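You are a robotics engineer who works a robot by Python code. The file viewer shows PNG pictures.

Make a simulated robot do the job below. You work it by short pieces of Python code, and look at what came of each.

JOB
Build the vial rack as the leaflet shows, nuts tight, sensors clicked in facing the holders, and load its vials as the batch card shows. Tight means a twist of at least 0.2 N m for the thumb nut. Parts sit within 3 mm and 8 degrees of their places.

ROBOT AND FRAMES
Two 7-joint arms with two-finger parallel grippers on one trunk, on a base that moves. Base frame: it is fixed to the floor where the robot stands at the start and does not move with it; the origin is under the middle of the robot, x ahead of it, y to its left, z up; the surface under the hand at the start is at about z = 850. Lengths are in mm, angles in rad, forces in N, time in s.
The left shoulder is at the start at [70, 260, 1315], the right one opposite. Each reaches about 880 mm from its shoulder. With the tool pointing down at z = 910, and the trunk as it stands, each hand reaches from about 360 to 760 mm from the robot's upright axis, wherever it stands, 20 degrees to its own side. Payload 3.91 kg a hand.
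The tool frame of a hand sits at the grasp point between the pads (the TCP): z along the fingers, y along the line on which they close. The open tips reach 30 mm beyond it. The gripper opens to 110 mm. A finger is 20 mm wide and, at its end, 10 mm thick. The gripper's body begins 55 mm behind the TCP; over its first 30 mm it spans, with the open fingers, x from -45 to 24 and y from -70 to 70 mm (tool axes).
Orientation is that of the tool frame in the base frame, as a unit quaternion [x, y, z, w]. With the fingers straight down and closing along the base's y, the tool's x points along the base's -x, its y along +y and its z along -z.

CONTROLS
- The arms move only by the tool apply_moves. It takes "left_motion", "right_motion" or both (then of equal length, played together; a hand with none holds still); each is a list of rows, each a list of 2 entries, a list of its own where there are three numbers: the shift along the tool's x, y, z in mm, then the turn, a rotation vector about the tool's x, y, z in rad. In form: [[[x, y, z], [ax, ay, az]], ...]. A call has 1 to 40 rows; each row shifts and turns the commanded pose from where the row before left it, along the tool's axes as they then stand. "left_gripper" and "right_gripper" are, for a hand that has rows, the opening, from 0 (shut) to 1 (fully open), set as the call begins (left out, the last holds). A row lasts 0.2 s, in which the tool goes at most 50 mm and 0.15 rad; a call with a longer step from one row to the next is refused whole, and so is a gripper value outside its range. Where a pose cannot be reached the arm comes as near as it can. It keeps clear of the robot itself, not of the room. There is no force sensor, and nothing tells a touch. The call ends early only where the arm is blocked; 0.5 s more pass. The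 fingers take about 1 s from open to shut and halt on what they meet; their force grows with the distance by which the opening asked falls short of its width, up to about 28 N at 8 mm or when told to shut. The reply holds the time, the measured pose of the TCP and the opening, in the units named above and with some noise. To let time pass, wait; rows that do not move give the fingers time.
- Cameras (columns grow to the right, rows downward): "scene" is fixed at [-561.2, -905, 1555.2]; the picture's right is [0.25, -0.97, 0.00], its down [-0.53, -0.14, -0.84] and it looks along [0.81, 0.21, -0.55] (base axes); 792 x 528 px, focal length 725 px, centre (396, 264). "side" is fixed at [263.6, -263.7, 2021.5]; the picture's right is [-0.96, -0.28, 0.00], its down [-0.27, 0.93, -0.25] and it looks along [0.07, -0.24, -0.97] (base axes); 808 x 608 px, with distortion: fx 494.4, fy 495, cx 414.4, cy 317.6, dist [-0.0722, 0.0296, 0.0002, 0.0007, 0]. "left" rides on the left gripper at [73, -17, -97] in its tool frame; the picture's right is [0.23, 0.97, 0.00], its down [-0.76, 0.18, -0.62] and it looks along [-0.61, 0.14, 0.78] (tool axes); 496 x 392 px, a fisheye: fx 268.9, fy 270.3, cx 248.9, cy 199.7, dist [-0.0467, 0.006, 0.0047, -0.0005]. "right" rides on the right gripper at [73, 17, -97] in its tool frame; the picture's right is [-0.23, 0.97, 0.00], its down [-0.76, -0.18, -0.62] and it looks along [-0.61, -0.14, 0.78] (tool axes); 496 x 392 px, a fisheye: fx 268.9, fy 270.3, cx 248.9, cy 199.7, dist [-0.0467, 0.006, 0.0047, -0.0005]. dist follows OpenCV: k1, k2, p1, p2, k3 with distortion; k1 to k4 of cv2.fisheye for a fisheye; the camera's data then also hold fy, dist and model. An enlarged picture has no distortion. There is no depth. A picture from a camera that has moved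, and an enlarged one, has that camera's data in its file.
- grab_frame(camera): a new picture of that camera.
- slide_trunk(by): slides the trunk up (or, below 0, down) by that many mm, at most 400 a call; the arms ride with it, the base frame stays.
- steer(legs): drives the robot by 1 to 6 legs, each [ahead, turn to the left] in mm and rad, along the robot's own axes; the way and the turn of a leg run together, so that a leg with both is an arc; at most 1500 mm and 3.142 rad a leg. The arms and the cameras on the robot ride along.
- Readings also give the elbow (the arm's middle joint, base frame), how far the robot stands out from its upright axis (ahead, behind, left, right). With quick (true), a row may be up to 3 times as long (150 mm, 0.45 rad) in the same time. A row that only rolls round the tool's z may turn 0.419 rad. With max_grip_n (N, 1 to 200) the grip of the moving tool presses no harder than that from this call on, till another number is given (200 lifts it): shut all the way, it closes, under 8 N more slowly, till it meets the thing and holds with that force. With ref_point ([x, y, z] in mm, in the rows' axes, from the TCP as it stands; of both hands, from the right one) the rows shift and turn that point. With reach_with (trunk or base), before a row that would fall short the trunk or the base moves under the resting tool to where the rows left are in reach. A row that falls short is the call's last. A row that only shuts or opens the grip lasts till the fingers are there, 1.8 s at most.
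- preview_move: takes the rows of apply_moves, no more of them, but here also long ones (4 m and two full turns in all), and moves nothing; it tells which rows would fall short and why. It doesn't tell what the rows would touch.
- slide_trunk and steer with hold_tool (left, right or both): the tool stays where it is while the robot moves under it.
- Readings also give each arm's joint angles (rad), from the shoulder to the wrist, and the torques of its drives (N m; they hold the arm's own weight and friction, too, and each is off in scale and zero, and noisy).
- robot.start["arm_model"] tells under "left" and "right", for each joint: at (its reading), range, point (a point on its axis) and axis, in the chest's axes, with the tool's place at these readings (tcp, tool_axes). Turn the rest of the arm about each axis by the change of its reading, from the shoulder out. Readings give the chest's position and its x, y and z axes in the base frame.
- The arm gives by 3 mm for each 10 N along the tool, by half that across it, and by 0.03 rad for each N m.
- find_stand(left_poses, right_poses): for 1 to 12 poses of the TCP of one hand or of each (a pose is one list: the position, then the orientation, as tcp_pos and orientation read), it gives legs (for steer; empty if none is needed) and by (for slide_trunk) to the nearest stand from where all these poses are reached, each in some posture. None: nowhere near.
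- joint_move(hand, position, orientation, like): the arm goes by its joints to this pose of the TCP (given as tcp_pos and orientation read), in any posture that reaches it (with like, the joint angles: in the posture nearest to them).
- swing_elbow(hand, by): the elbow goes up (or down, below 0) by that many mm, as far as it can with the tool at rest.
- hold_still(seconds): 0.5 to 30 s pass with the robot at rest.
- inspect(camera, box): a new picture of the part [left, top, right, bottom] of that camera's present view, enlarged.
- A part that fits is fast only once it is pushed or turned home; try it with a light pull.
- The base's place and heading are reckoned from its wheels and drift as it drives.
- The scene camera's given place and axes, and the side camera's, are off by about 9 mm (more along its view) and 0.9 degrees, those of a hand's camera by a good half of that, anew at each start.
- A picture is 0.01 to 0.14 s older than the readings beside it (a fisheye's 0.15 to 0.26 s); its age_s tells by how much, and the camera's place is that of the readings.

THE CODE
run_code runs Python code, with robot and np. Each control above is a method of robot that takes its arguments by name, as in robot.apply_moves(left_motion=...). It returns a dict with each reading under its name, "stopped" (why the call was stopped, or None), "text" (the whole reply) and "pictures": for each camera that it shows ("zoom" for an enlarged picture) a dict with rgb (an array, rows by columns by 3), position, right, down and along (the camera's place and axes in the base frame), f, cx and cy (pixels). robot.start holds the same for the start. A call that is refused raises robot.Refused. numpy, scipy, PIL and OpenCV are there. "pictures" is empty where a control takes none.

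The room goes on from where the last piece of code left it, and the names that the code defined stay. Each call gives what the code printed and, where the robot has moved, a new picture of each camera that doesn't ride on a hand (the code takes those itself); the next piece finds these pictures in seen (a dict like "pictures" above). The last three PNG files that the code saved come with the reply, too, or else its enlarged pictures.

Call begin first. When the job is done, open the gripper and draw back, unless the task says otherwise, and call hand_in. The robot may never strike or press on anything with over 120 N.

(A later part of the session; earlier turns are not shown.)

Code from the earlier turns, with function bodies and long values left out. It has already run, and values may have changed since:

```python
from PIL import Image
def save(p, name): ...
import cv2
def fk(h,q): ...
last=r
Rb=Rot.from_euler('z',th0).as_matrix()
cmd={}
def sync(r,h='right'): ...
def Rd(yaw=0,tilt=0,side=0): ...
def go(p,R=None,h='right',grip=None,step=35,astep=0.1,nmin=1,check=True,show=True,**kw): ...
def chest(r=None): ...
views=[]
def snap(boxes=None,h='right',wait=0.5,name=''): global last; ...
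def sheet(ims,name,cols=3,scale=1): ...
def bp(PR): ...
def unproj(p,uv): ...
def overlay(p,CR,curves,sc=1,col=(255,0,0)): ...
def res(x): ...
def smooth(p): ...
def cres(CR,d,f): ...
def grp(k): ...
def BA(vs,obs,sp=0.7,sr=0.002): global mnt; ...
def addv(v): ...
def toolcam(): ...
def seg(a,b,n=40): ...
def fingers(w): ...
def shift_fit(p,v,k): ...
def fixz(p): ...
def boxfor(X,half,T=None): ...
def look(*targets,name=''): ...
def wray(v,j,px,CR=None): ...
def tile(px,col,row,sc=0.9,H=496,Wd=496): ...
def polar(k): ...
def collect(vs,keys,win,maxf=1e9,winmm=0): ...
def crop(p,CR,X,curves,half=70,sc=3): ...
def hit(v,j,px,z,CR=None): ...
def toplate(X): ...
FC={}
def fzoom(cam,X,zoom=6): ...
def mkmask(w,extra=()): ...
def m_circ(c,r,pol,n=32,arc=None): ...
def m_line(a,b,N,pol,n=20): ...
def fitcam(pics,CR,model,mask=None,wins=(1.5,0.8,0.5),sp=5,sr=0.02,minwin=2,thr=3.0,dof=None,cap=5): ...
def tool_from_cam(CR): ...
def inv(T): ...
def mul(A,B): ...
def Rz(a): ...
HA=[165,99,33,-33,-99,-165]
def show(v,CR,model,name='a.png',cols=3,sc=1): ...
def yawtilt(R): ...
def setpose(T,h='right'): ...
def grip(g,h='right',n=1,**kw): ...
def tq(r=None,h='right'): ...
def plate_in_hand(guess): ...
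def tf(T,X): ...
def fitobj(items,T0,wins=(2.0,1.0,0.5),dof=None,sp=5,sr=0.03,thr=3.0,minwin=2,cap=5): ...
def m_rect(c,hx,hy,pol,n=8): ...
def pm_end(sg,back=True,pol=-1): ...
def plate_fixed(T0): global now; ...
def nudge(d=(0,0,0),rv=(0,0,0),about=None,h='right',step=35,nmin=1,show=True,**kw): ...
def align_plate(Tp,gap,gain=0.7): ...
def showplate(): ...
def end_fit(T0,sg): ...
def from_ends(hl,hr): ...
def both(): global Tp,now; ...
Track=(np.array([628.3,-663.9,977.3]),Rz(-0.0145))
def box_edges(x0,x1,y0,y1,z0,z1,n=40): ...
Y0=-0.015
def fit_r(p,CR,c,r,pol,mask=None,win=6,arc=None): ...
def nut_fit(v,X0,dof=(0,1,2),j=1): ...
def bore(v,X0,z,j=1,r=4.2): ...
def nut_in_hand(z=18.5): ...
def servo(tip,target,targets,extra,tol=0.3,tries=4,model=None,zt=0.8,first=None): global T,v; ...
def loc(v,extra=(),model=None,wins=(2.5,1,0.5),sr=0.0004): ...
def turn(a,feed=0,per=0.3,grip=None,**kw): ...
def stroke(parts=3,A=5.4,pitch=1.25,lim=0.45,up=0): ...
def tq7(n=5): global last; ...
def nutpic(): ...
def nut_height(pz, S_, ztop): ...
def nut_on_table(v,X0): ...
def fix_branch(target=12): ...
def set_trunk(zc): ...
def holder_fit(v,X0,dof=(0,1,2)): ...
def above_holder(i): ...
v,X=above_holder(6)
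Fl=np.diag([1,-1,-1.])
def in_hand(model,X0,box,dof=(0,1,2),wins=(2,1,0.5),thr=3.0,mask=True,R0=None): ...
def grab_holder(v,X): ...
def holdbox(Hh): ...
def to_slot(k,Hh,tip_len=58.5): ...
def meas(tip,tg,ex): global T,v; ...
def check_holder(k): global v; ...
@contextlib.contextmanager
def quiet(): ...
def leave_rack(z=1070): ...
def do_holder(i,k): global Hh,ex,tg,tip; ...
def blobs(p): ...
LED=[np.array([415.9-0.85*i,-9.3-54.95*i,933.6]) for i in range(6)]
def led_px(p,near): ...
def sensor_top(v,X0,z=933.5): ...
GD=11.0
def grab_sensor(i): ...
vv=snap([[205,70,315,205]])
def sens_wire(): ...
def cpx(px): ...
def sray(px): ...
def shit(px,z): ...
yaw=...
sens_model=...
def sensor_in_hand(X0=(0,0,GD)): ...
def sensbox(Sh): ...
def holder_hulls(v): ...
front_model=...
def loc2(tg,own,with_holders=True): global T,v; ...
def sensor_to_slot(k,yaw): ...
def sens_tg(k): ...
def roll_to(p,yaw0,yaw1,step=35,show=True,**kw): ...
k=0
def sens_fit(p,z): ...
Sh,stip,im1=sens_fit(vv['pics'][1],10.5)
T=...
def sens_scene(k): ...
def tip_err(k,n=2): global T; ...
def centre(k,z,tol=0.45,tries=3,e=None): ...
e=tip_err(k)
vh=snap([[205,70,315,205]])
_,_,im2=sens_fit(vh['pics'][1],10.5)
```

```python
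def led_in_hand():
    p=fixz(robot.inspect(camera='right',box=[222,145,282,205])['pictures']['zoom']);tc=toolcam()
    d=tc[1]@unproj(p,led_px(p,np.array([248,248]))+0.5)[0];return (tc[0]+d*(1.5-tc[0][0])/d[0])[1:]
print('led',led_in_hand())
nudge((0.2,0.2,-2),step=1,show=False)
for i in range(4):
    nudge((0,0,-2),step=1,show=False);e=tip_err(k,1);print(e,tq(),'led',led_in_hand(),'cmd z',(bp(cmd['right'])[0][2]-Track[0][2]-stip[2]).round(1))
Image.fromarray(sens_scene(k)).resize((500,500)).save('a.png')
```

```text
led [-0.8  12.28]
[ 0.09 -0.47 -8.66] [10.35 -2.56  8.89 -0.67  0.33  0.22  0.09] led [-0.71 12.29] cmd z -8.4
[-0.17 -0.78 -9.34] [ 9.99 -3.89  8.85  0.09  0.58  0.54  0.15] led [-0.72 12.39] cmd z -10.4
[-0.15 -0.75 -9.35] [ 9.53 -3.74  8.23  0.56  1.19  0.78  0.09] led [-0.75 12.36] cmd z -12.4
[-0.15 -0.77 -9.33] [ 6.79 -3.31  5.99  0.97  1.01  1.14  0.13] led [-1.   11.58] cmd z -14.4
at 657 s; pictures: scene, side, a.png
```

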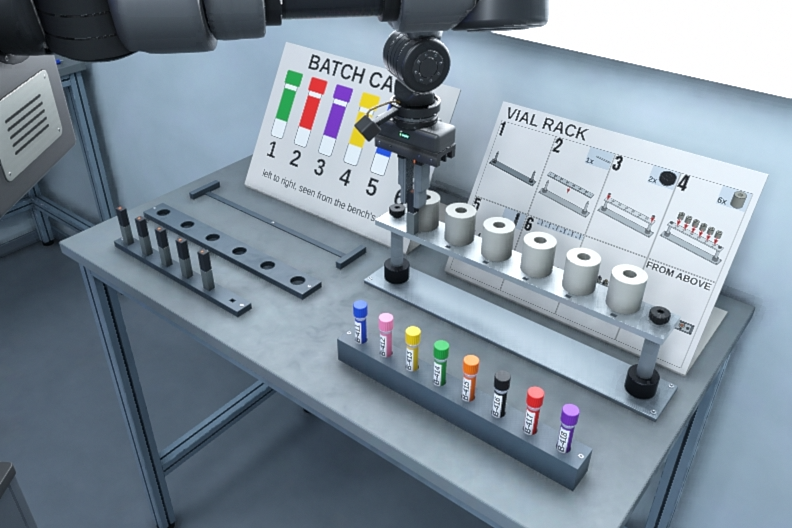

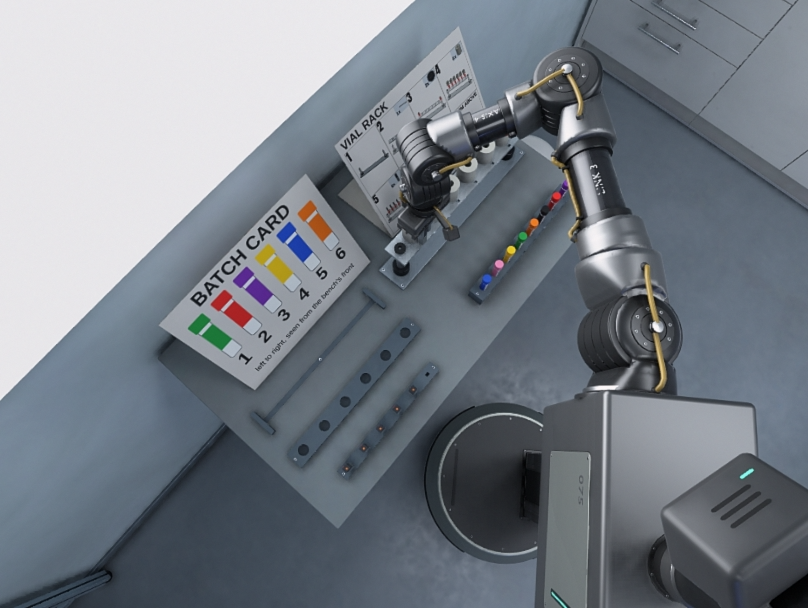

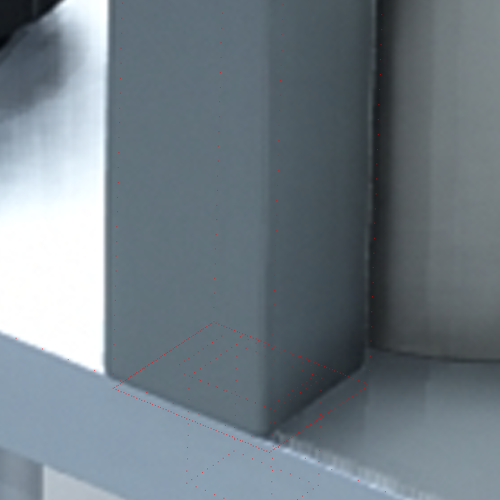

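```python
for dz in (4,2.5,2):
    nudge((0,0,dz),step=1.5,show=False);e=tip_err(k,1);print(e,tq(),'led',led_in_hand(),'cmd z',(bp(cmd['right'])[0][2]-Track[0][2]-stip[2]).round(1))
Image.fromarray(sens_scene(k)).resize((500,500)).save('a.png')
```

```text
[-0.16 -0.78 -9.35] [ 9.51 -2.67  8.41  0.27  0.69  0.84  0.12] led [-0.79 12.27] cmd z -10.4
[-0.18 -0.79 -9.42] [11.28 -3.2  10.32 -0.19  0.39  0.51  0.13] led [-0.74 12.31] cmd z -7.9
[ 0.12 -0.36 -5.26] [ 9.78 -2.94  8.69 -0.58  0.31  0.15  0.18] led [-0.98 11.49] cmd z -5.9
at 661 s; pictures: scene, side, a.png
```

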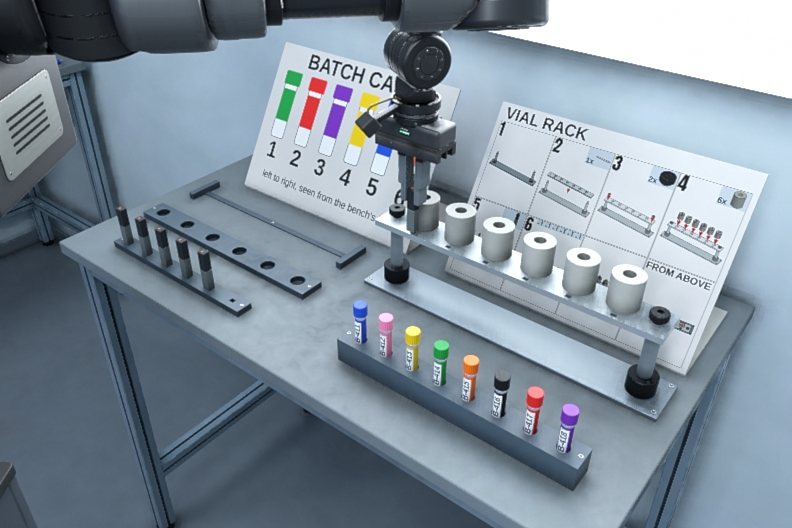

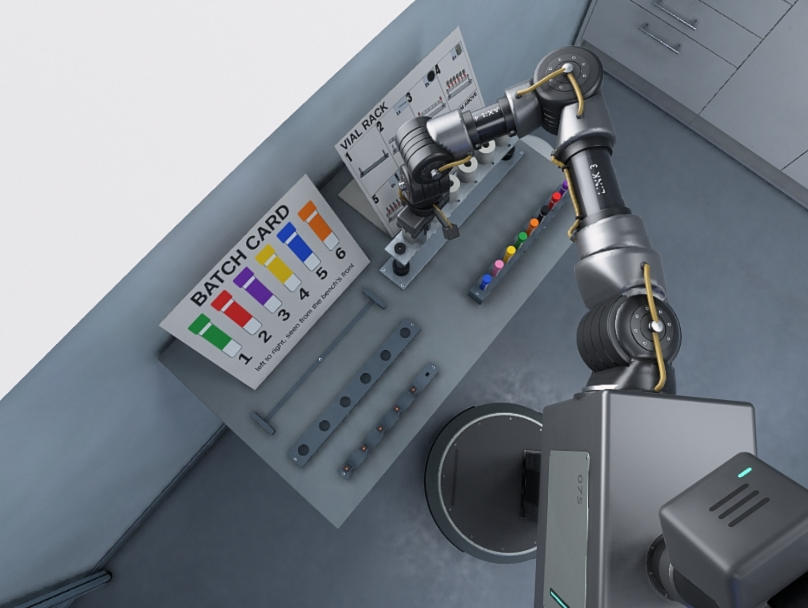

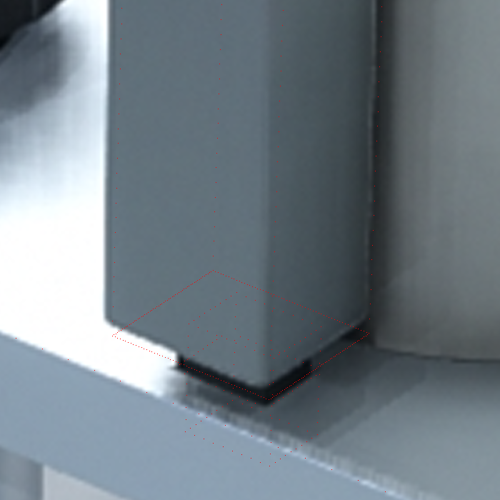

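```python
def jac():
    c,A=chest();p,R,ax,pt=fk('right',np.array(last['right_joint angles']));p=p+R@np.array([0,0,60.])
    return (np.cross(ax,p-pt)@A.T@Rb)/1000   # torque per N, bench axes
def tqm(n=3):
    global last
    o=[]
    for i in range(n): last=robot.hold_still(seconds=0.5);o.append(last['right_joint torques'])
    return np.mean(o,0)
def force(t0,t=None):
    t=tq() if t is None else t;wgt=np.array([1,1,1.5,2,3,3,0.]);return np.linalg.lstsq(jac()*wgt[:,None],(t-t0)*wgt,rcond=None)[0]
nudge((0,0.2,-2),step=1,show=False);t0=tqm();print(t0,jac()[:,2])
pics_=[]
nudge((0,0,-4),step=1,show=False)
for i in range(5):
    nudge((0,0,-2),step=1,show=False);e=tip_err(k,1);pics_.append(v['pics'][1]['rgb'][120:380,120:380])
    print(e,'F',force(t0),'cmd z',(bp(cmd['right'])[0][2]-Track[0][2]-stip[2]).round(1),'w',last['right_gripper_width'])
    if force(t0)[2]<-26: break
pics_.append(cv2.resize(sens_scene(k),(260,260),interpolation=cv2.INTER_AREA))
sheet(pics_,'a.png',cols=6)
```

```text
[10.49 -2.93  8.98 -0.16  0.48  0.47  0.14] [ 0.29 -0.05  0.25  0.01 -0.   -0.    0.  ]
[-0.43 -0.39 -9.53] F [  0.15   1.34 -10.19] cmd z -13.9 w 14.1
[-0.48 -0.37 -9.47] F [  0.     2.61 -15.15] cmd z -15.9 w 14.1
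[-0.4  -0.26 -9.57] F [ -1.95   3.7  -22.06] cmd z -17.9 w 14.1
[-0.44 -0.21 -9.56] F [ -1.28   3.3  -26.11] cmd z -19.9 w 14.1
at 670 s; pictures: scene, side, a.png
```

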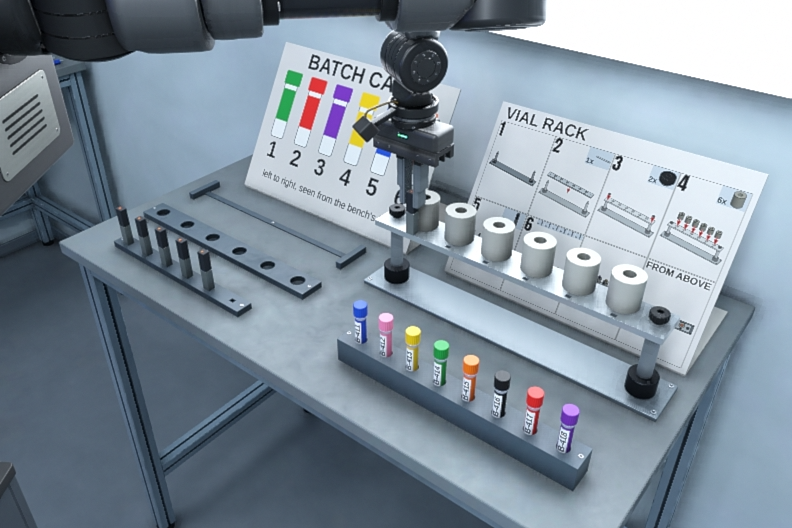

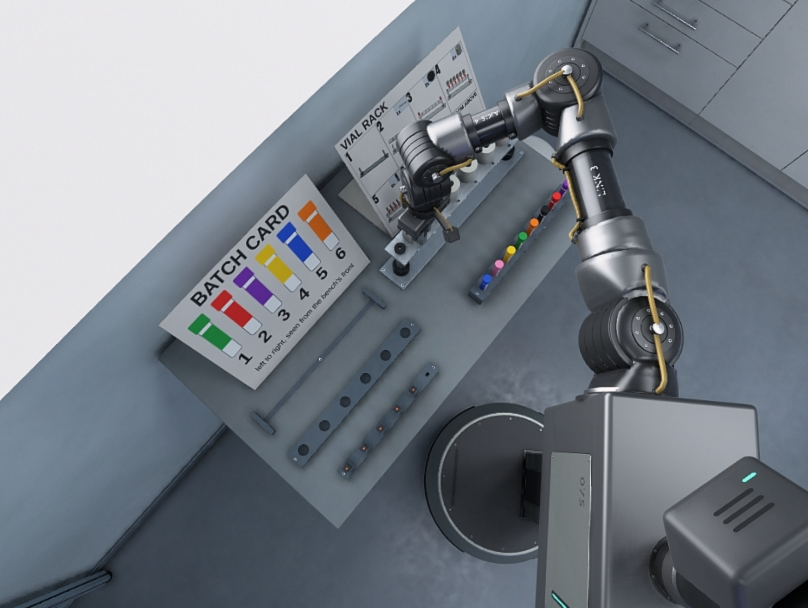

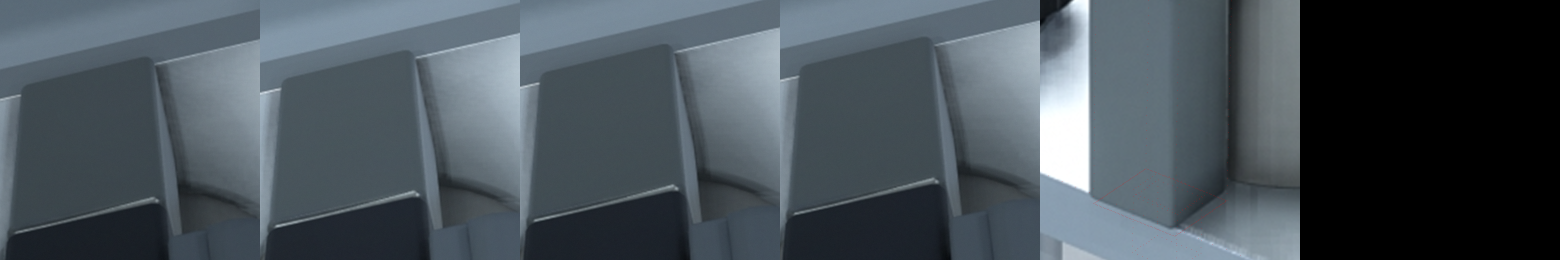

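```python
nudge((0,0,9),step=2,show=False)
for dz in (1.5,1.5,1.5,1.5):
    nudge((0,0,dz),step=1.5,show=False);e=tip_err(k,1)
    print(e,'F',force(t0,tqm(2)),'cmd z',(bp(cmd['right'])[0][2]-Track[0][2]-stip[2]).round(1))
    if e[2]>-8.5: break
Image.fromarray(sens_scene(k)).resize((400,400)).save('a.png')
```

```text
[ 0.08 -0.23 -9.52] F [ 0.61  0.35 -0.06] cmd z -9.4
[-0.12 -0.2  -8.75] F [-0.26  0.33  0.85] cmd z -7.9
[-0.09 -0.27 -7.33] F [0.42 1.27 0.34] cmd z -6.4
at 677 s; pictures: scene, side, a.png
```

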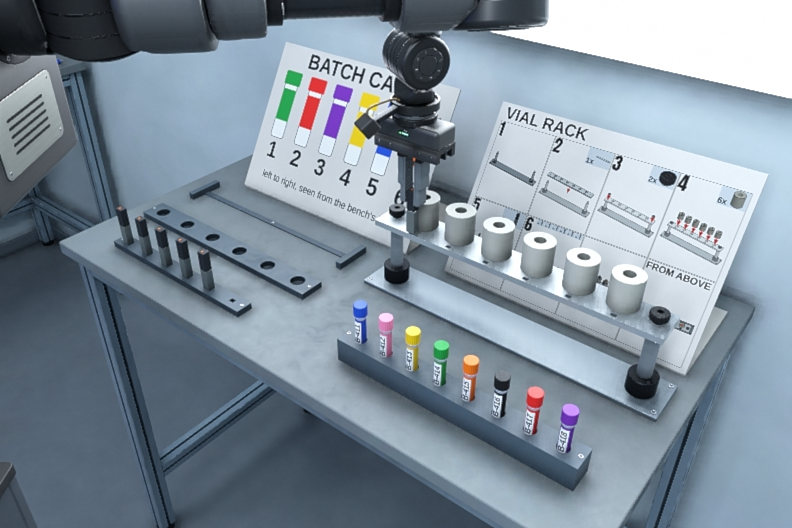

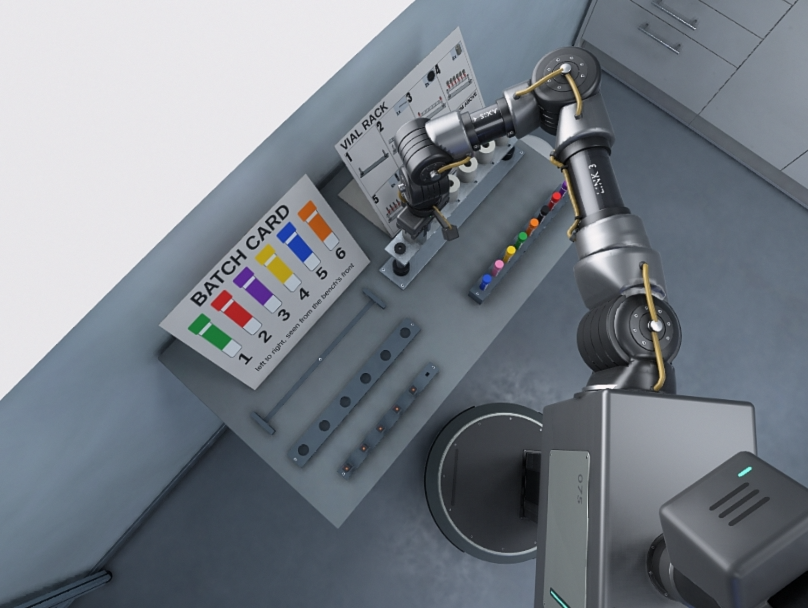

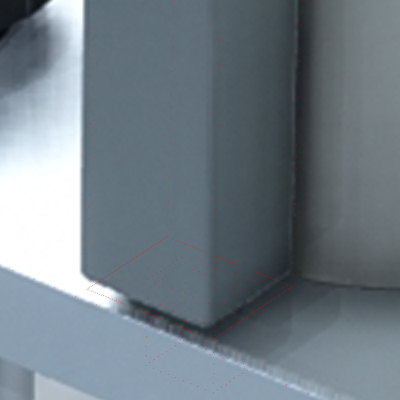

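```python
nudge((0,0,-6),step=1.5,show=False);e=tip_err(k,1);print(e,force(t0))
nudge((0,0,2),show=False);grip(0.3);nudge((0,0,32),step=10,show=False)
sync(last)
go((520,-540,1095),Rd(Y0),show=False)
go((505,-560,1000),Rd(0.25,-0.55),astep=0.1,grip=0.9)
X0=tf(Track,np.array([-28,165,3.]));X1=tf(Track,np.array([-23,99,0.]))
v=look((X0,28),(X1,28));views.pop()
print(v['CR'][0]-X0)
sheet([p['rgb'] for p in v['pics']],'a.png')
```

```text
[ 0.12 -0.14 -9.58] [-0.08  0.96 -6.62]
right meas [ 504.66 -558.92 1000.6 ] err [-0.34  1.08  0.6 ] rot mrad [-4.1   4.42 -3.63] w 98.3 q [1.639, 1.958, -2.541, 2.272, -0.154, -0.696, 1.614] zc 1402.1
[-198.23  -70.26   62.22]
at 684 s; pictures: scene, side, a.png
```

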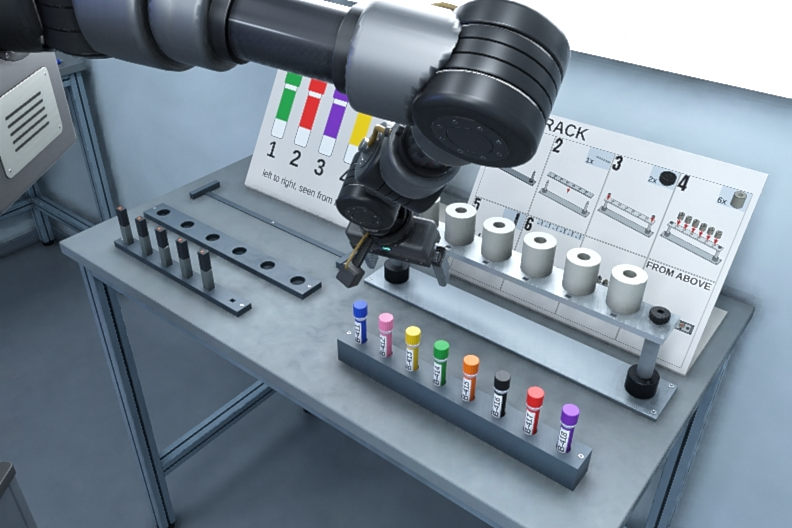

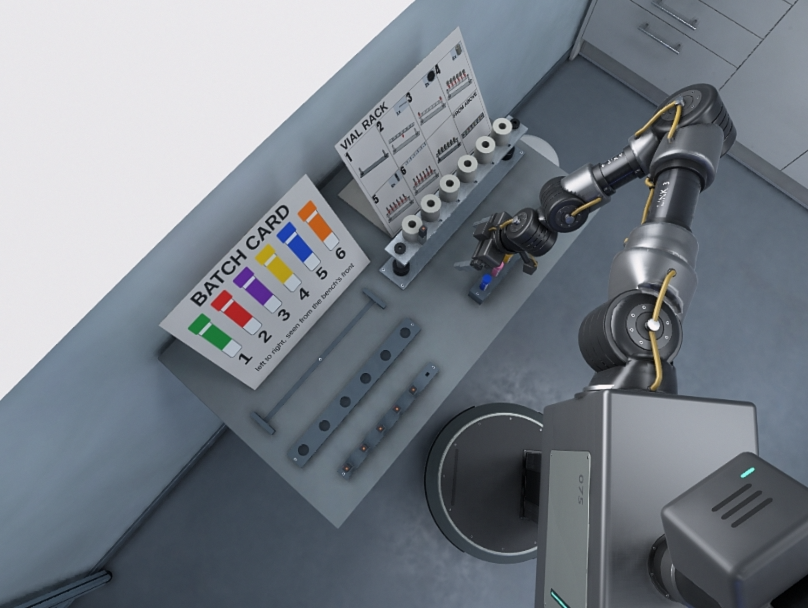

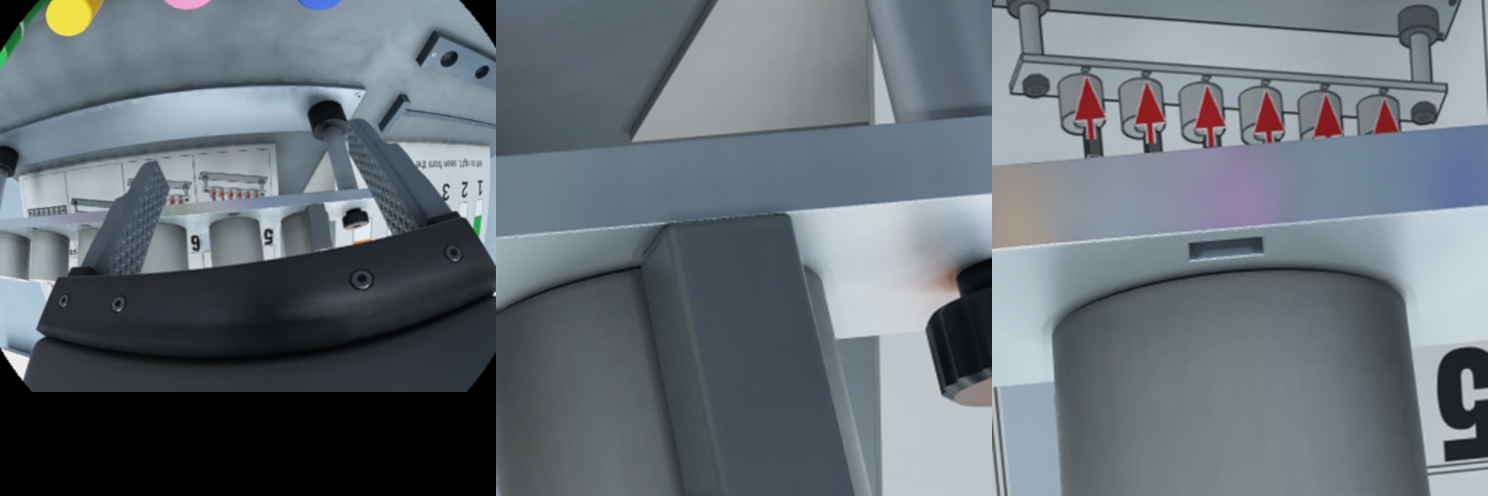

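```python
go((520,-540,1095),Rd(Y0),show=False,grip=0.3)
Pk=tf(Track,np.array([-24.7,HA[0],0.]))
go((Pk[0],Pk[1],1095),Rd(Y0),show=False)
def tool_at(k,z,tol=0.5,tries=3):
    global T
    for i in range(tries):
        Tt=inv(mul(inv(Track),bp(cmd['right'])))
        own=[[tf(Tt,np.array([-24.7+x,h+y,z_])) for x in (-8,8) for y in (-9,9) for z_ in (0,74)] for h in placed]
        with quiet(): T=loc2(sens_tg(k)[:2],own)
        e=tf(T,np.array([0,0,20.]))-[-24.7,HA[k],z-20];print('  tool',e)
        if np.hypot(*e[:2])<tol and abs(e[2])<0.8: return
        if i<tries-1: nudge(Track[1]@np.r_[-0.8*e[:2],-e[2]],step=8,show=False)
placed=[HA[0]]
tool_at(0,117,tries=2);nudge((0,0,-34),step=8,show=False);tool_at(0,83)
t0=tqm();grip(0);print('grip',last['right_gripper_width'],force(t0,tqm(2)))
def pull_test(k,steps=5,dz=0.7,fmax=4.5):
    e0=tip_err(k,1);print('start',e0,force(t0,tqm(2)))
    for i in range(steps):
        nudge((0,0,dz),show=False);e=tip_err(k,1);Fz=force(t0,tqm(2));print(' pull %.1f'%(dz*(i+1)),e-e0,'F',Fz)
        if e[2]-e0[2]>1.0: return False
        if Fz[2]>fmax: break
    nudge((0,0,-dz*(i+1)),show=False);return True
print('holds',pull_test(0))
```

```text
tool [1.15 2.1  1.95]
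  tool [0.95 0.15 0.54]
  tool [-0.41  0.54 -0.44]
  tool [ 0.46 -0.39  0.42]
  tool [-0.57  0.01  0.29]
grip 13.8 [ 0.49 -0.47 -0.06]
start [-1.86 -1.06 -8.61] [ 0.63 -0.76  0.8 ]
 pull 0.7 [-0.03  0.07  0.11] F [ 0.66 -0.85  0.31]
 pull 1.4 [-0.04  0.12  0.09] F [ 2.87 -1.23  2.44]
 pull 2.1 [-0.12  0.16  0.24] F [ 2.88 -1.2   2.46]
 pull 2.8 [-0.11  0.16  0.19] F [ 2.41 -0.08  4.26]
 pull 3.5 [0.31 0.15 3.49] F [ 0.89 -0.02 -0.08]
holds False
at 707 s; pictures: scene, side, 1454_zoom.png, 1460_zoom.png, 1466_zoom.png
```

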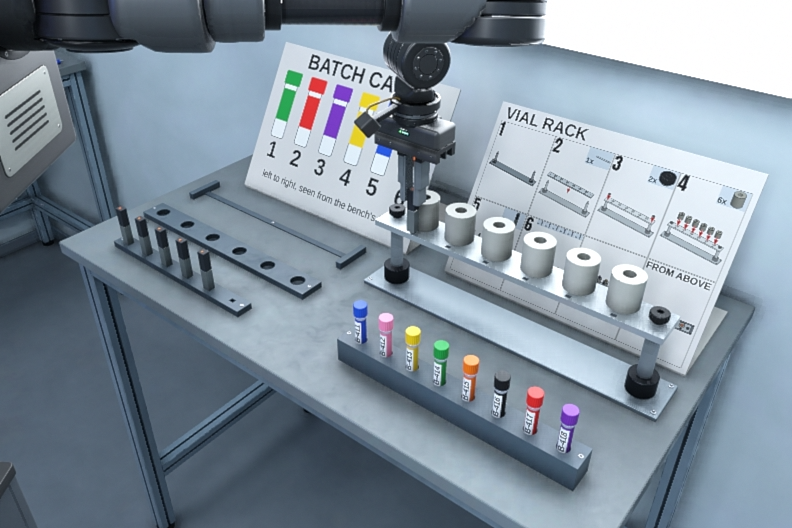

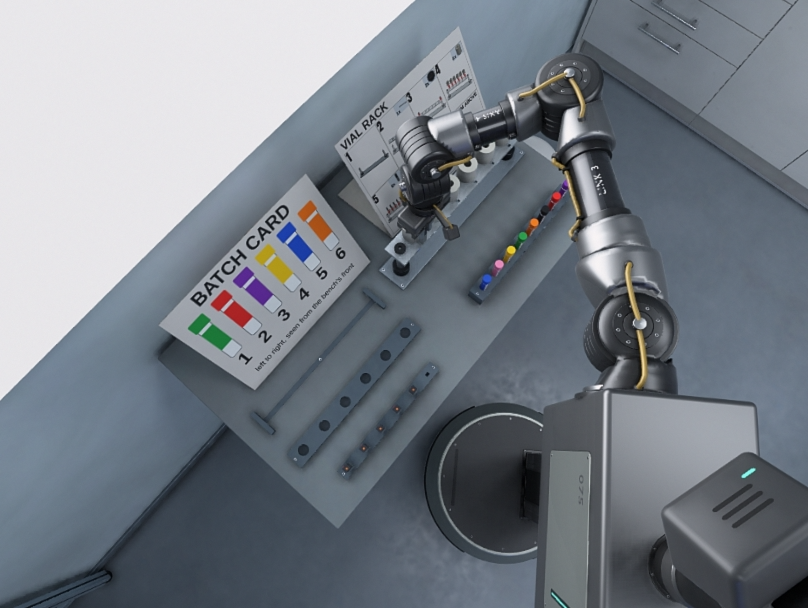

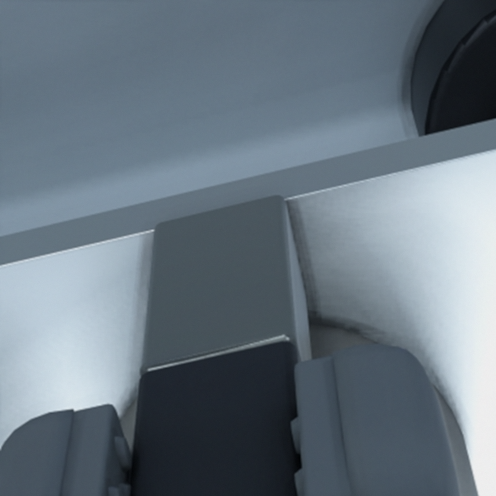

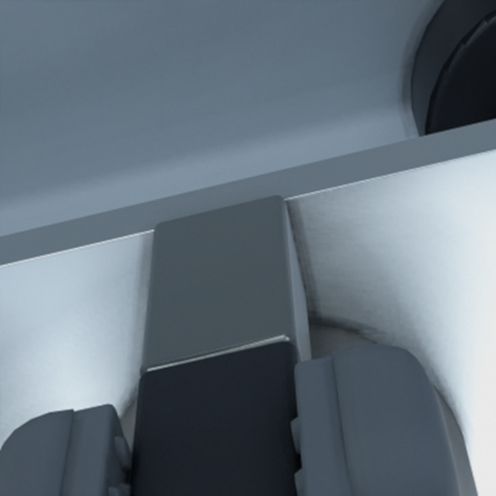

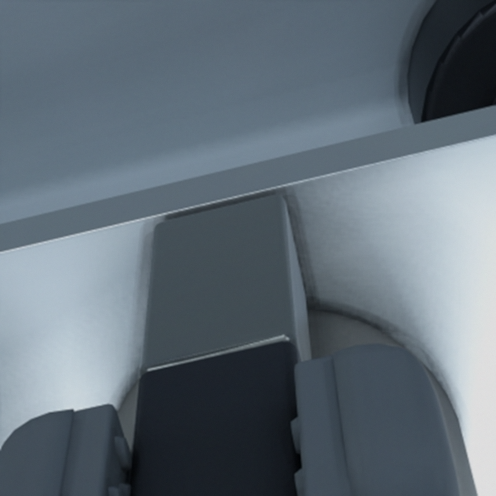

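```python
nudge((0.3,0,-6.7),step=1,show=False);e=tip_err(0,1);print('pressed',e,force(t0,tqm(2)))
nudge((0,0,3.2),step=0.8,show=False)
ok=pull_test(0,steps=3,fmax=2.3);print('holds',ok)
if ok:
    grip(0.3);nudge((0,0,34),step=8,show=False);tool_at(0,117,tries=1)
    sheet([p['rgb'] for p in v['pics'][:2]],'a.png')
```

```text
pressed [-1.81 -0.62 -8.76] [ 0.09  1.49 -8.48]
start [-1.56 -1.21 -8.71] [ 1.11 -0.51 -0.18]
 pull 0.7 [-0.04  0.1   0.9 ] F [ 0.4  -0.02 -0.33]
 pull 1.4 [ 0.02 -0.    1.36] F [ 1.77 -1.46  1.66]
holds False
at 716 s; pictures: scene, side, 1479_zoom.png, 1485_zoom.png, 1491_zoom.png
```

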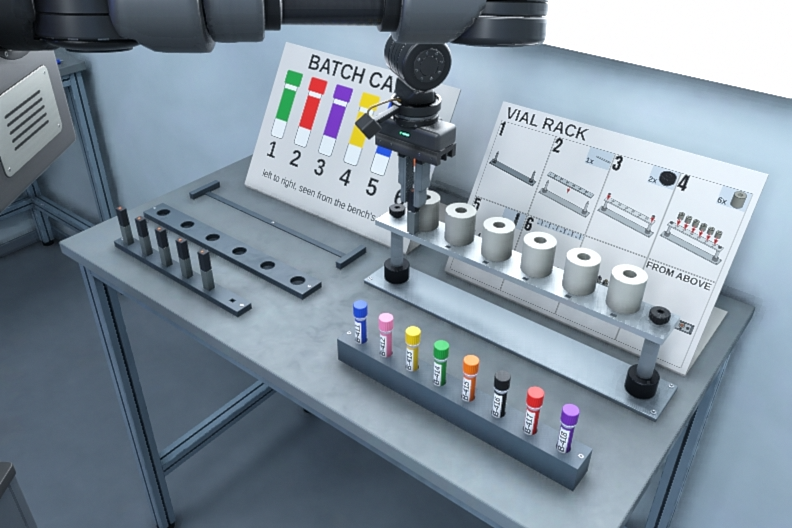

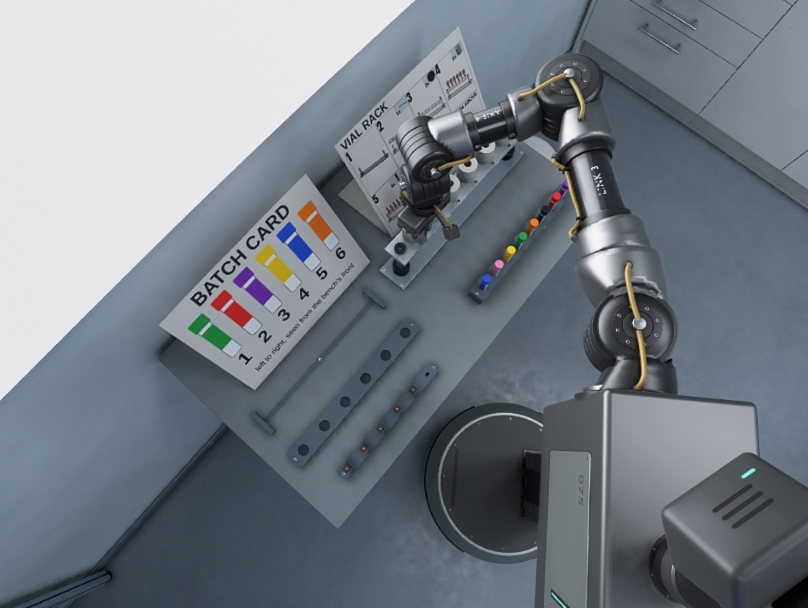

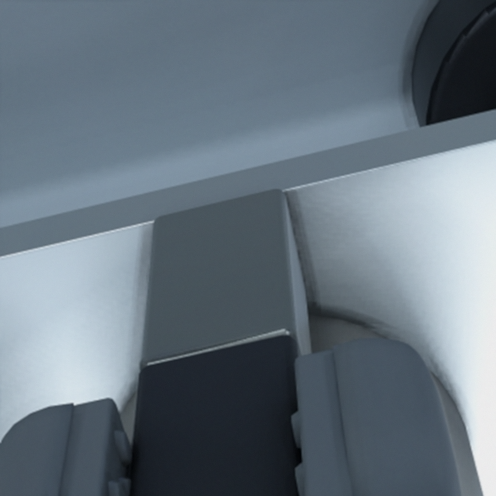

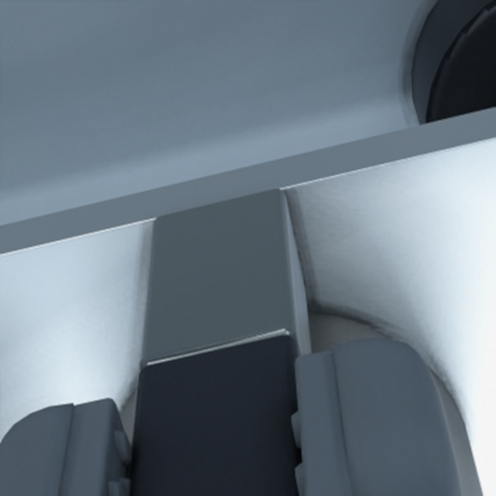

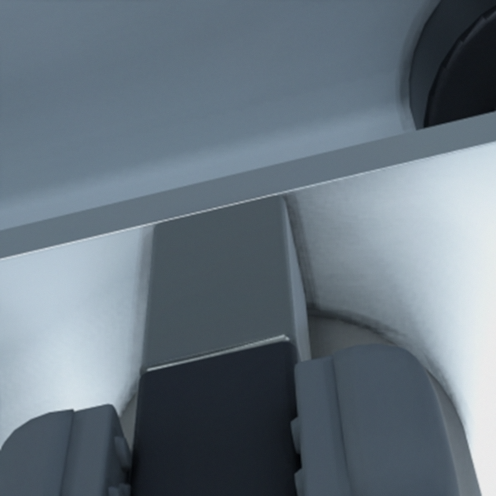

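```python
stip=np.array([-1.95,0.0,91.8])
nudge((0,0,13),step=2,show=False);robot.hold_still(seconds=4)
vh=snap([[205,70,315,205]]);fixz(vh['pics'][1]);views.pop()
e=centre(0,1.5);t0=tqm()
def insert(k,e,push=3.5):
    nudge((-0.3*e[0],-0.3*e[1],-e[2]-3.5),step=1,show=False);e=tip_err(k,1);print('entered',e,force(t0));assert e[2]<-2.3
    for i in range(3):
        nudge((-0.3*e[0],-0.3*e[1],-1.5),step=0.75,show=False);e=tip_err(k,1);print('  ',e,force(t0))
    nudge((0,0,-(9.0+e[2])-push),step=0.75,show=False);e=tip_err(k,1);Fz=force(t0,tqm(2));print('pressed',e,Fz)
    return e,Fz
e,Fz=insert(0,e)
nudge((0,0,-Fz[2]/2.7),step=0.7,show=False)
ok=pull_test(0,steps=4,dz=0.6,fmax=2.2);print('holds',ok)
```

```text
centre [0.01 0.24 1.91]
entered [ 0.16 -0.21 -4.88] [0.85 0.   0.78]
   [ 0.06  0.34 -4.76] [ 1.78  0.21 -0.88]
   [ 0.11  0.39 -6.9 ] [-0.63  1.73  0.13]
   [-0.2   0.1  -8.78] [0.27 0.83 3.11]
pressed [-0.22  0.07 -8.71] [ 0.11  1.36 -4.42]
start [-0.26  0.07 -8.75] [-0.04  0.93 -2.21]
 pull 0.6 [ 0.06  0.   -0.  ] F [ 0.12  0.87 -2.42]
 pull 1.2 [ 0.06  0.03 -0.05] F [ 0.07  0.14 -0.36]
 pull 1.8 [ 0.07  0.02 -0.03] F [0.1  0.06 0.2 ]
 pull 2.4 [ 0.05  0.02 -0.03] F [ 0.05  0.08 -0.21]
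holds True
at 744 s; pictures: scene, side, 1549_zoom.png, 1555_zoom.png, 1561_zoom.png
```

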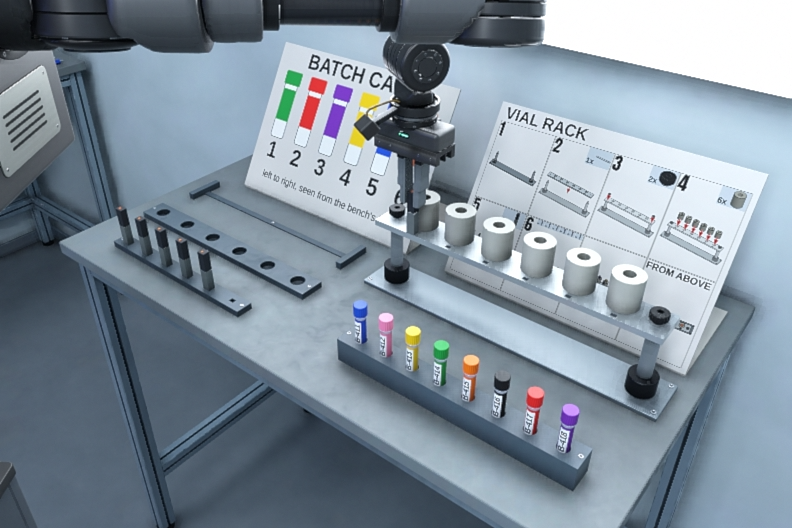

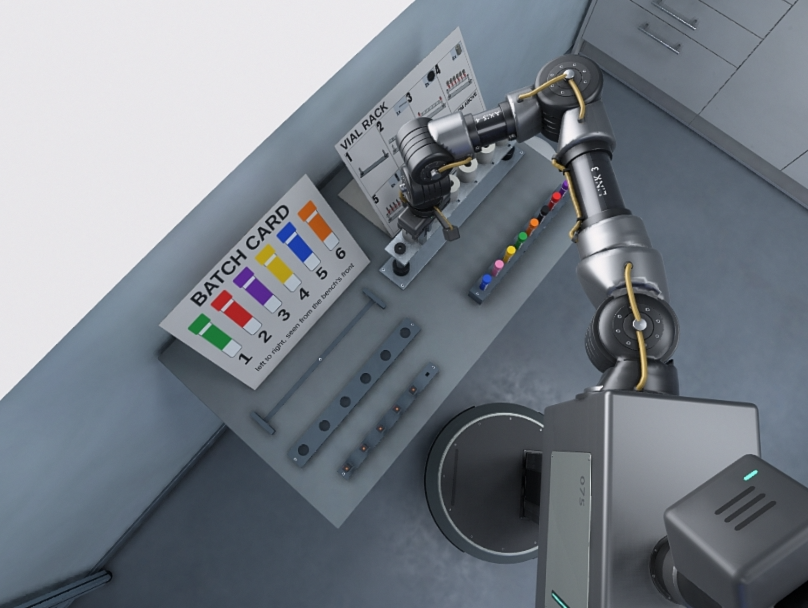

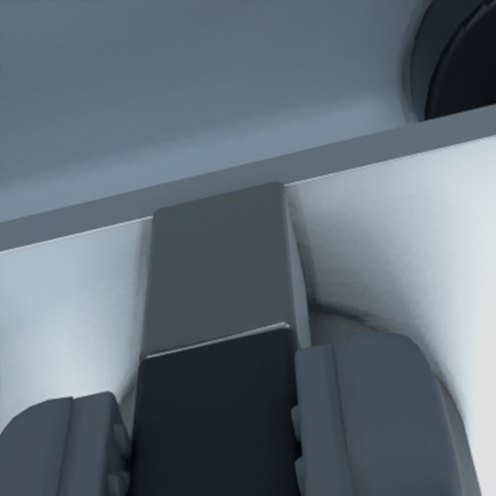

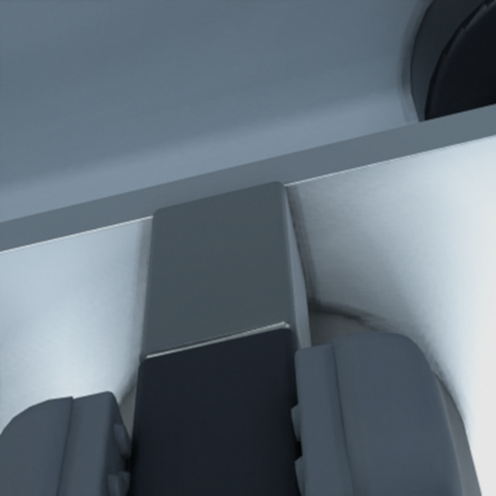

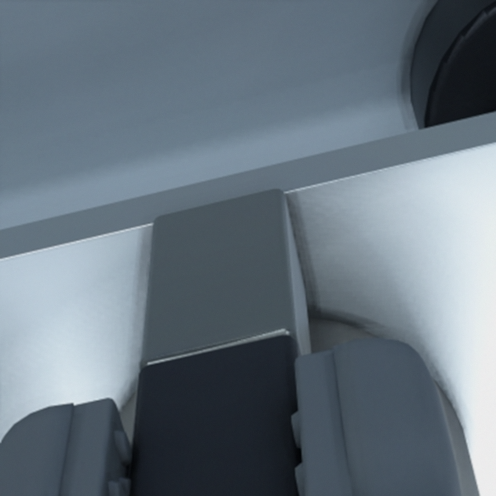

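```python
def pull_test(k,steps=8,dz=0.55,fmax=2.3,pre=0):
    e0=tip_err(k,1);tot=pre
    if pre: nudge((0,0,pre),step=0.6,show=False)
    for i in range(steps):
        nudge((0,0,dz),show=False);tot+=dz;Fz=force(t0,tqm(4));e=tip_err(k,1);print(' pull %.1f'%tot,e-e0,'F',Fz)
        if e[2]-e0[2]>0.7: return False
        if Fz[2]>fmax: break
    nudge((0,0,-1.8),step=0.6,show=False);return Fz[2]>fmax
ok=pull_test(0,pre=2.4);print('holds',ok)
if ok:
    print(force(t0,tqm(2)));grip(0.3);nudge((0,0,34),step=8,show=False);tool_at(0,117,tries=1)
    sheet([p['rgb'] for p in v['pics'][:2]],'a.png')
else: save(v['pics'][1],'a.png')
```

```text
pull 3.0 [-0.02 -0.    0.12] F [ 2.77 -1.38  2.82]
holds True
[ 0.32  0.29 -2.35]
  tool [-0.02 -0.7  -2.51]
at 753 s; pictures: scene, side, a.png
```

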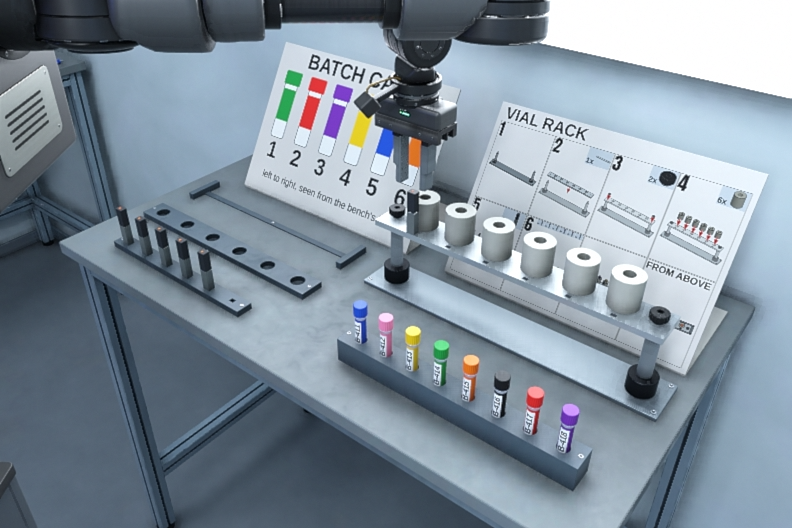

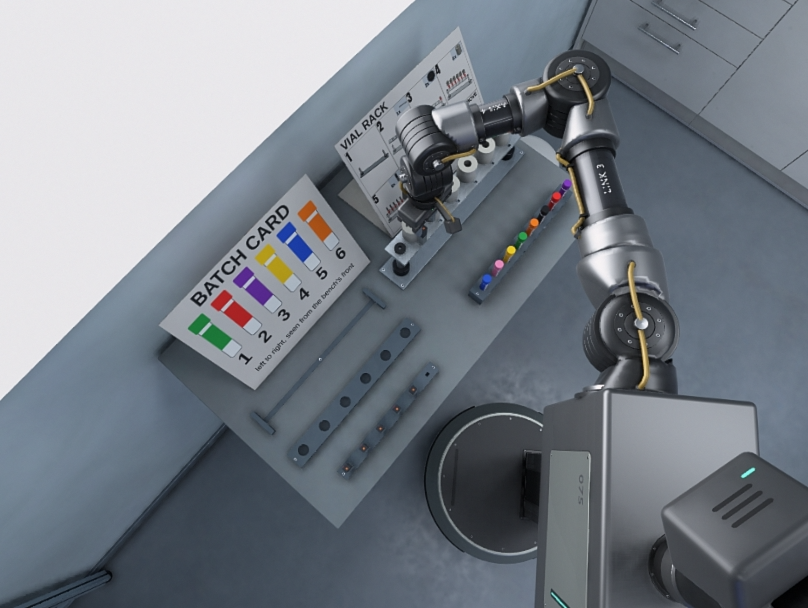

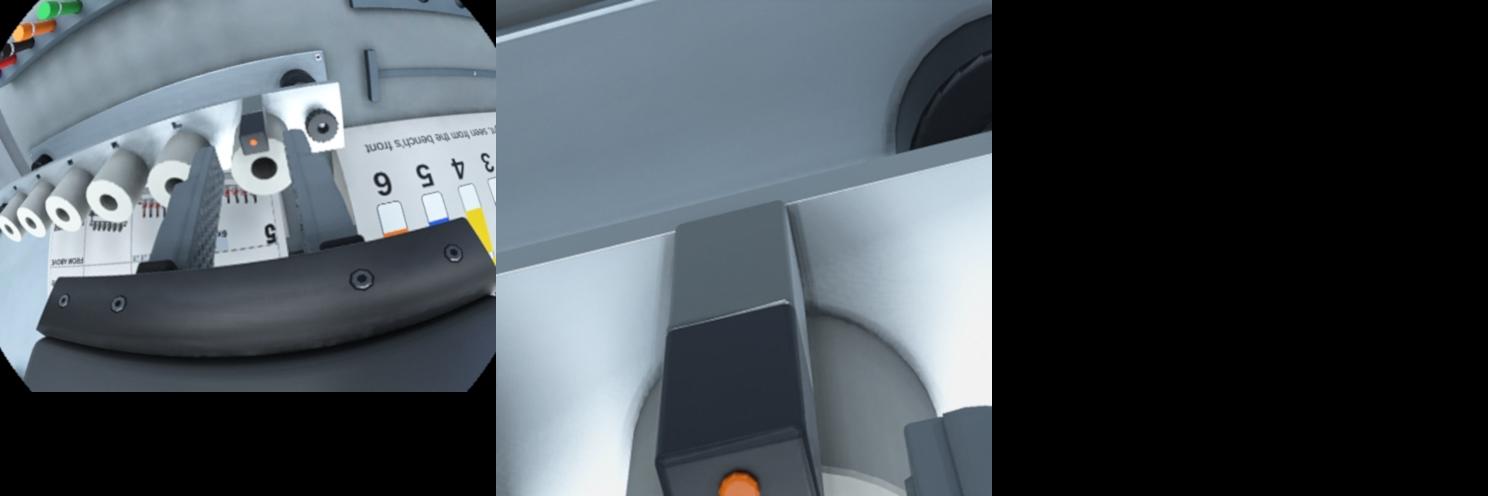

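```python
def loc2(tg,own):
    global v,T
    v=look(*[(tf(Track,np.array(X,float)),h) for X,h in tg]);views.pop()
    Tt=inv(mul(inv(Track),v['T']));y0=mul(inv(Track),v['T'])[0][1]
    ps=[[tf(Tt,np.array([-24.7+x,h+y,z_])) for x in (-7.5,7.5) for y in (-8.5,8.5) for z_ in (-0.5,74)] for h in placed if abs(h-y0)<280]
    T=loc(v,own+ps+holder_hulls(v),front_model,sr=0.0002);return T
def sens_tg(k): return [((-23,HA[k]-66 if k<5 else -215,0),48),((-23,HA[k],0),42)]
def fetch_sensor(i):
    global Sh,stip,im1
    sync(last);leave_rack(1090)
    X=LED[i]
    roll_to((X[0]+45,X[1],1040),Y0,2*np.pi+Y0,show=False)
    go((X[0]+1.5,X[1],975),Rd(Y0),grip=0.3,step=20)
    v=look((X,40));views.pop();Xs=sensor_top(v,X);d=Xs-v['T'][0]+[0,0,GD];print(d);assert np.hypot(*d[:2])<6
    nudge(d,step=8)
    for it in range(3):
        v=look((X,40));views.pop();Xs=sensor_top(v,X);d=Xs-v['T'][0]+[0,0,GD];print(d);assert np.abs(d).max()<5
        if np.hypot(*d[:2])<0.7 and abs(d[2])<0.8: break
        if it<2: nudge(0.8*d)
    zt=GD-d[2]
    grip(0);print('w',last['right_gripper_width']);assert 12<last['right_gripper_width']<15
    nudge((0,0,6),step=2);nudge((0,0,10),step=3);nudge((12,0,75),step=25)
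    vv=snap([[205,70,315,205]]);fixz(vv['pics'][1]);views.pop()
    Sh,stip,im1=sens_fit(vv['pics'][1],zt);stip=stip+[0,0.4,0]
def do_sensor(i,k):
    global t0,e
    with quiet(): fetch_sensor(i)
    print('top',Sh[0],'tip',stip);assert np.abs(stip-[-1.7,0,92]).max()<3.5
    with quiet():
        P=bp(cmd['right'])[0];go((P[0]+50,P[1],1060),show=False)
        sensor_to_slot(k,2*np.pi+Y0)
        e=tip_err(k);nudge(Track[1]@([0,0,4]-e),step=4);e=centre(k,1.5)
    print('centred',e);assert np.hypot(*e[:2])<1.0
    t0=tqm()
    finish_sensor(k,e)
def finish_sensor(k,e):
    e,Fz=insert(k,e,push=3.5)
    ok=pull_test(k,pre=max(0,-Fz[2]/2.7));print('holds',ok);assert ok
    with quiet(): grip(0.3);nudge((0,0,34),step=8);placed.append(HA[k]);tool_at(k,117,tries=1)
do_sensor(4,1)
sheet([cv2.resize(im1,(496,496)),v['pics'][0]['rgb'],v['pics'][2]['rgb']],'a.png',scale=0.8)
```

```text
right hand would fall short: row 3 (row 3: joint 5, 7 at its end (1 is at the shoulder); short by 31.0 mm and 0.0 rad; another posture of the arm reaches the last pose; with reach_with the robot looks for a place from which the rows are in reach)

Traceback (most recent call last):
  File "code98", line 27, in do_sensor
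    with quiet(): fetch_sensor(i)
                  ~~~~~~~~~~~~^^^
  File "code98", line 10, in fetch_sensor
    sync(last);leave_rack(1090)
               ~~~~~~~~~~^^^^^^
  File "code75", line 14, in leave_rack
    go((555,-400,z-5),show=False)
    ~~^^^^^^^^^^^^^^^^^^^^^^^^^^^
  File "code13", line 35, in go
    if 'every row' not in t: print(t); raise RuntimeError('preview')
                                       ^^^^^^^^^^^^^^^^^^^^^^^^^^^^^
RuntimeError: preview
at 754 s; pictures: scene, side
```

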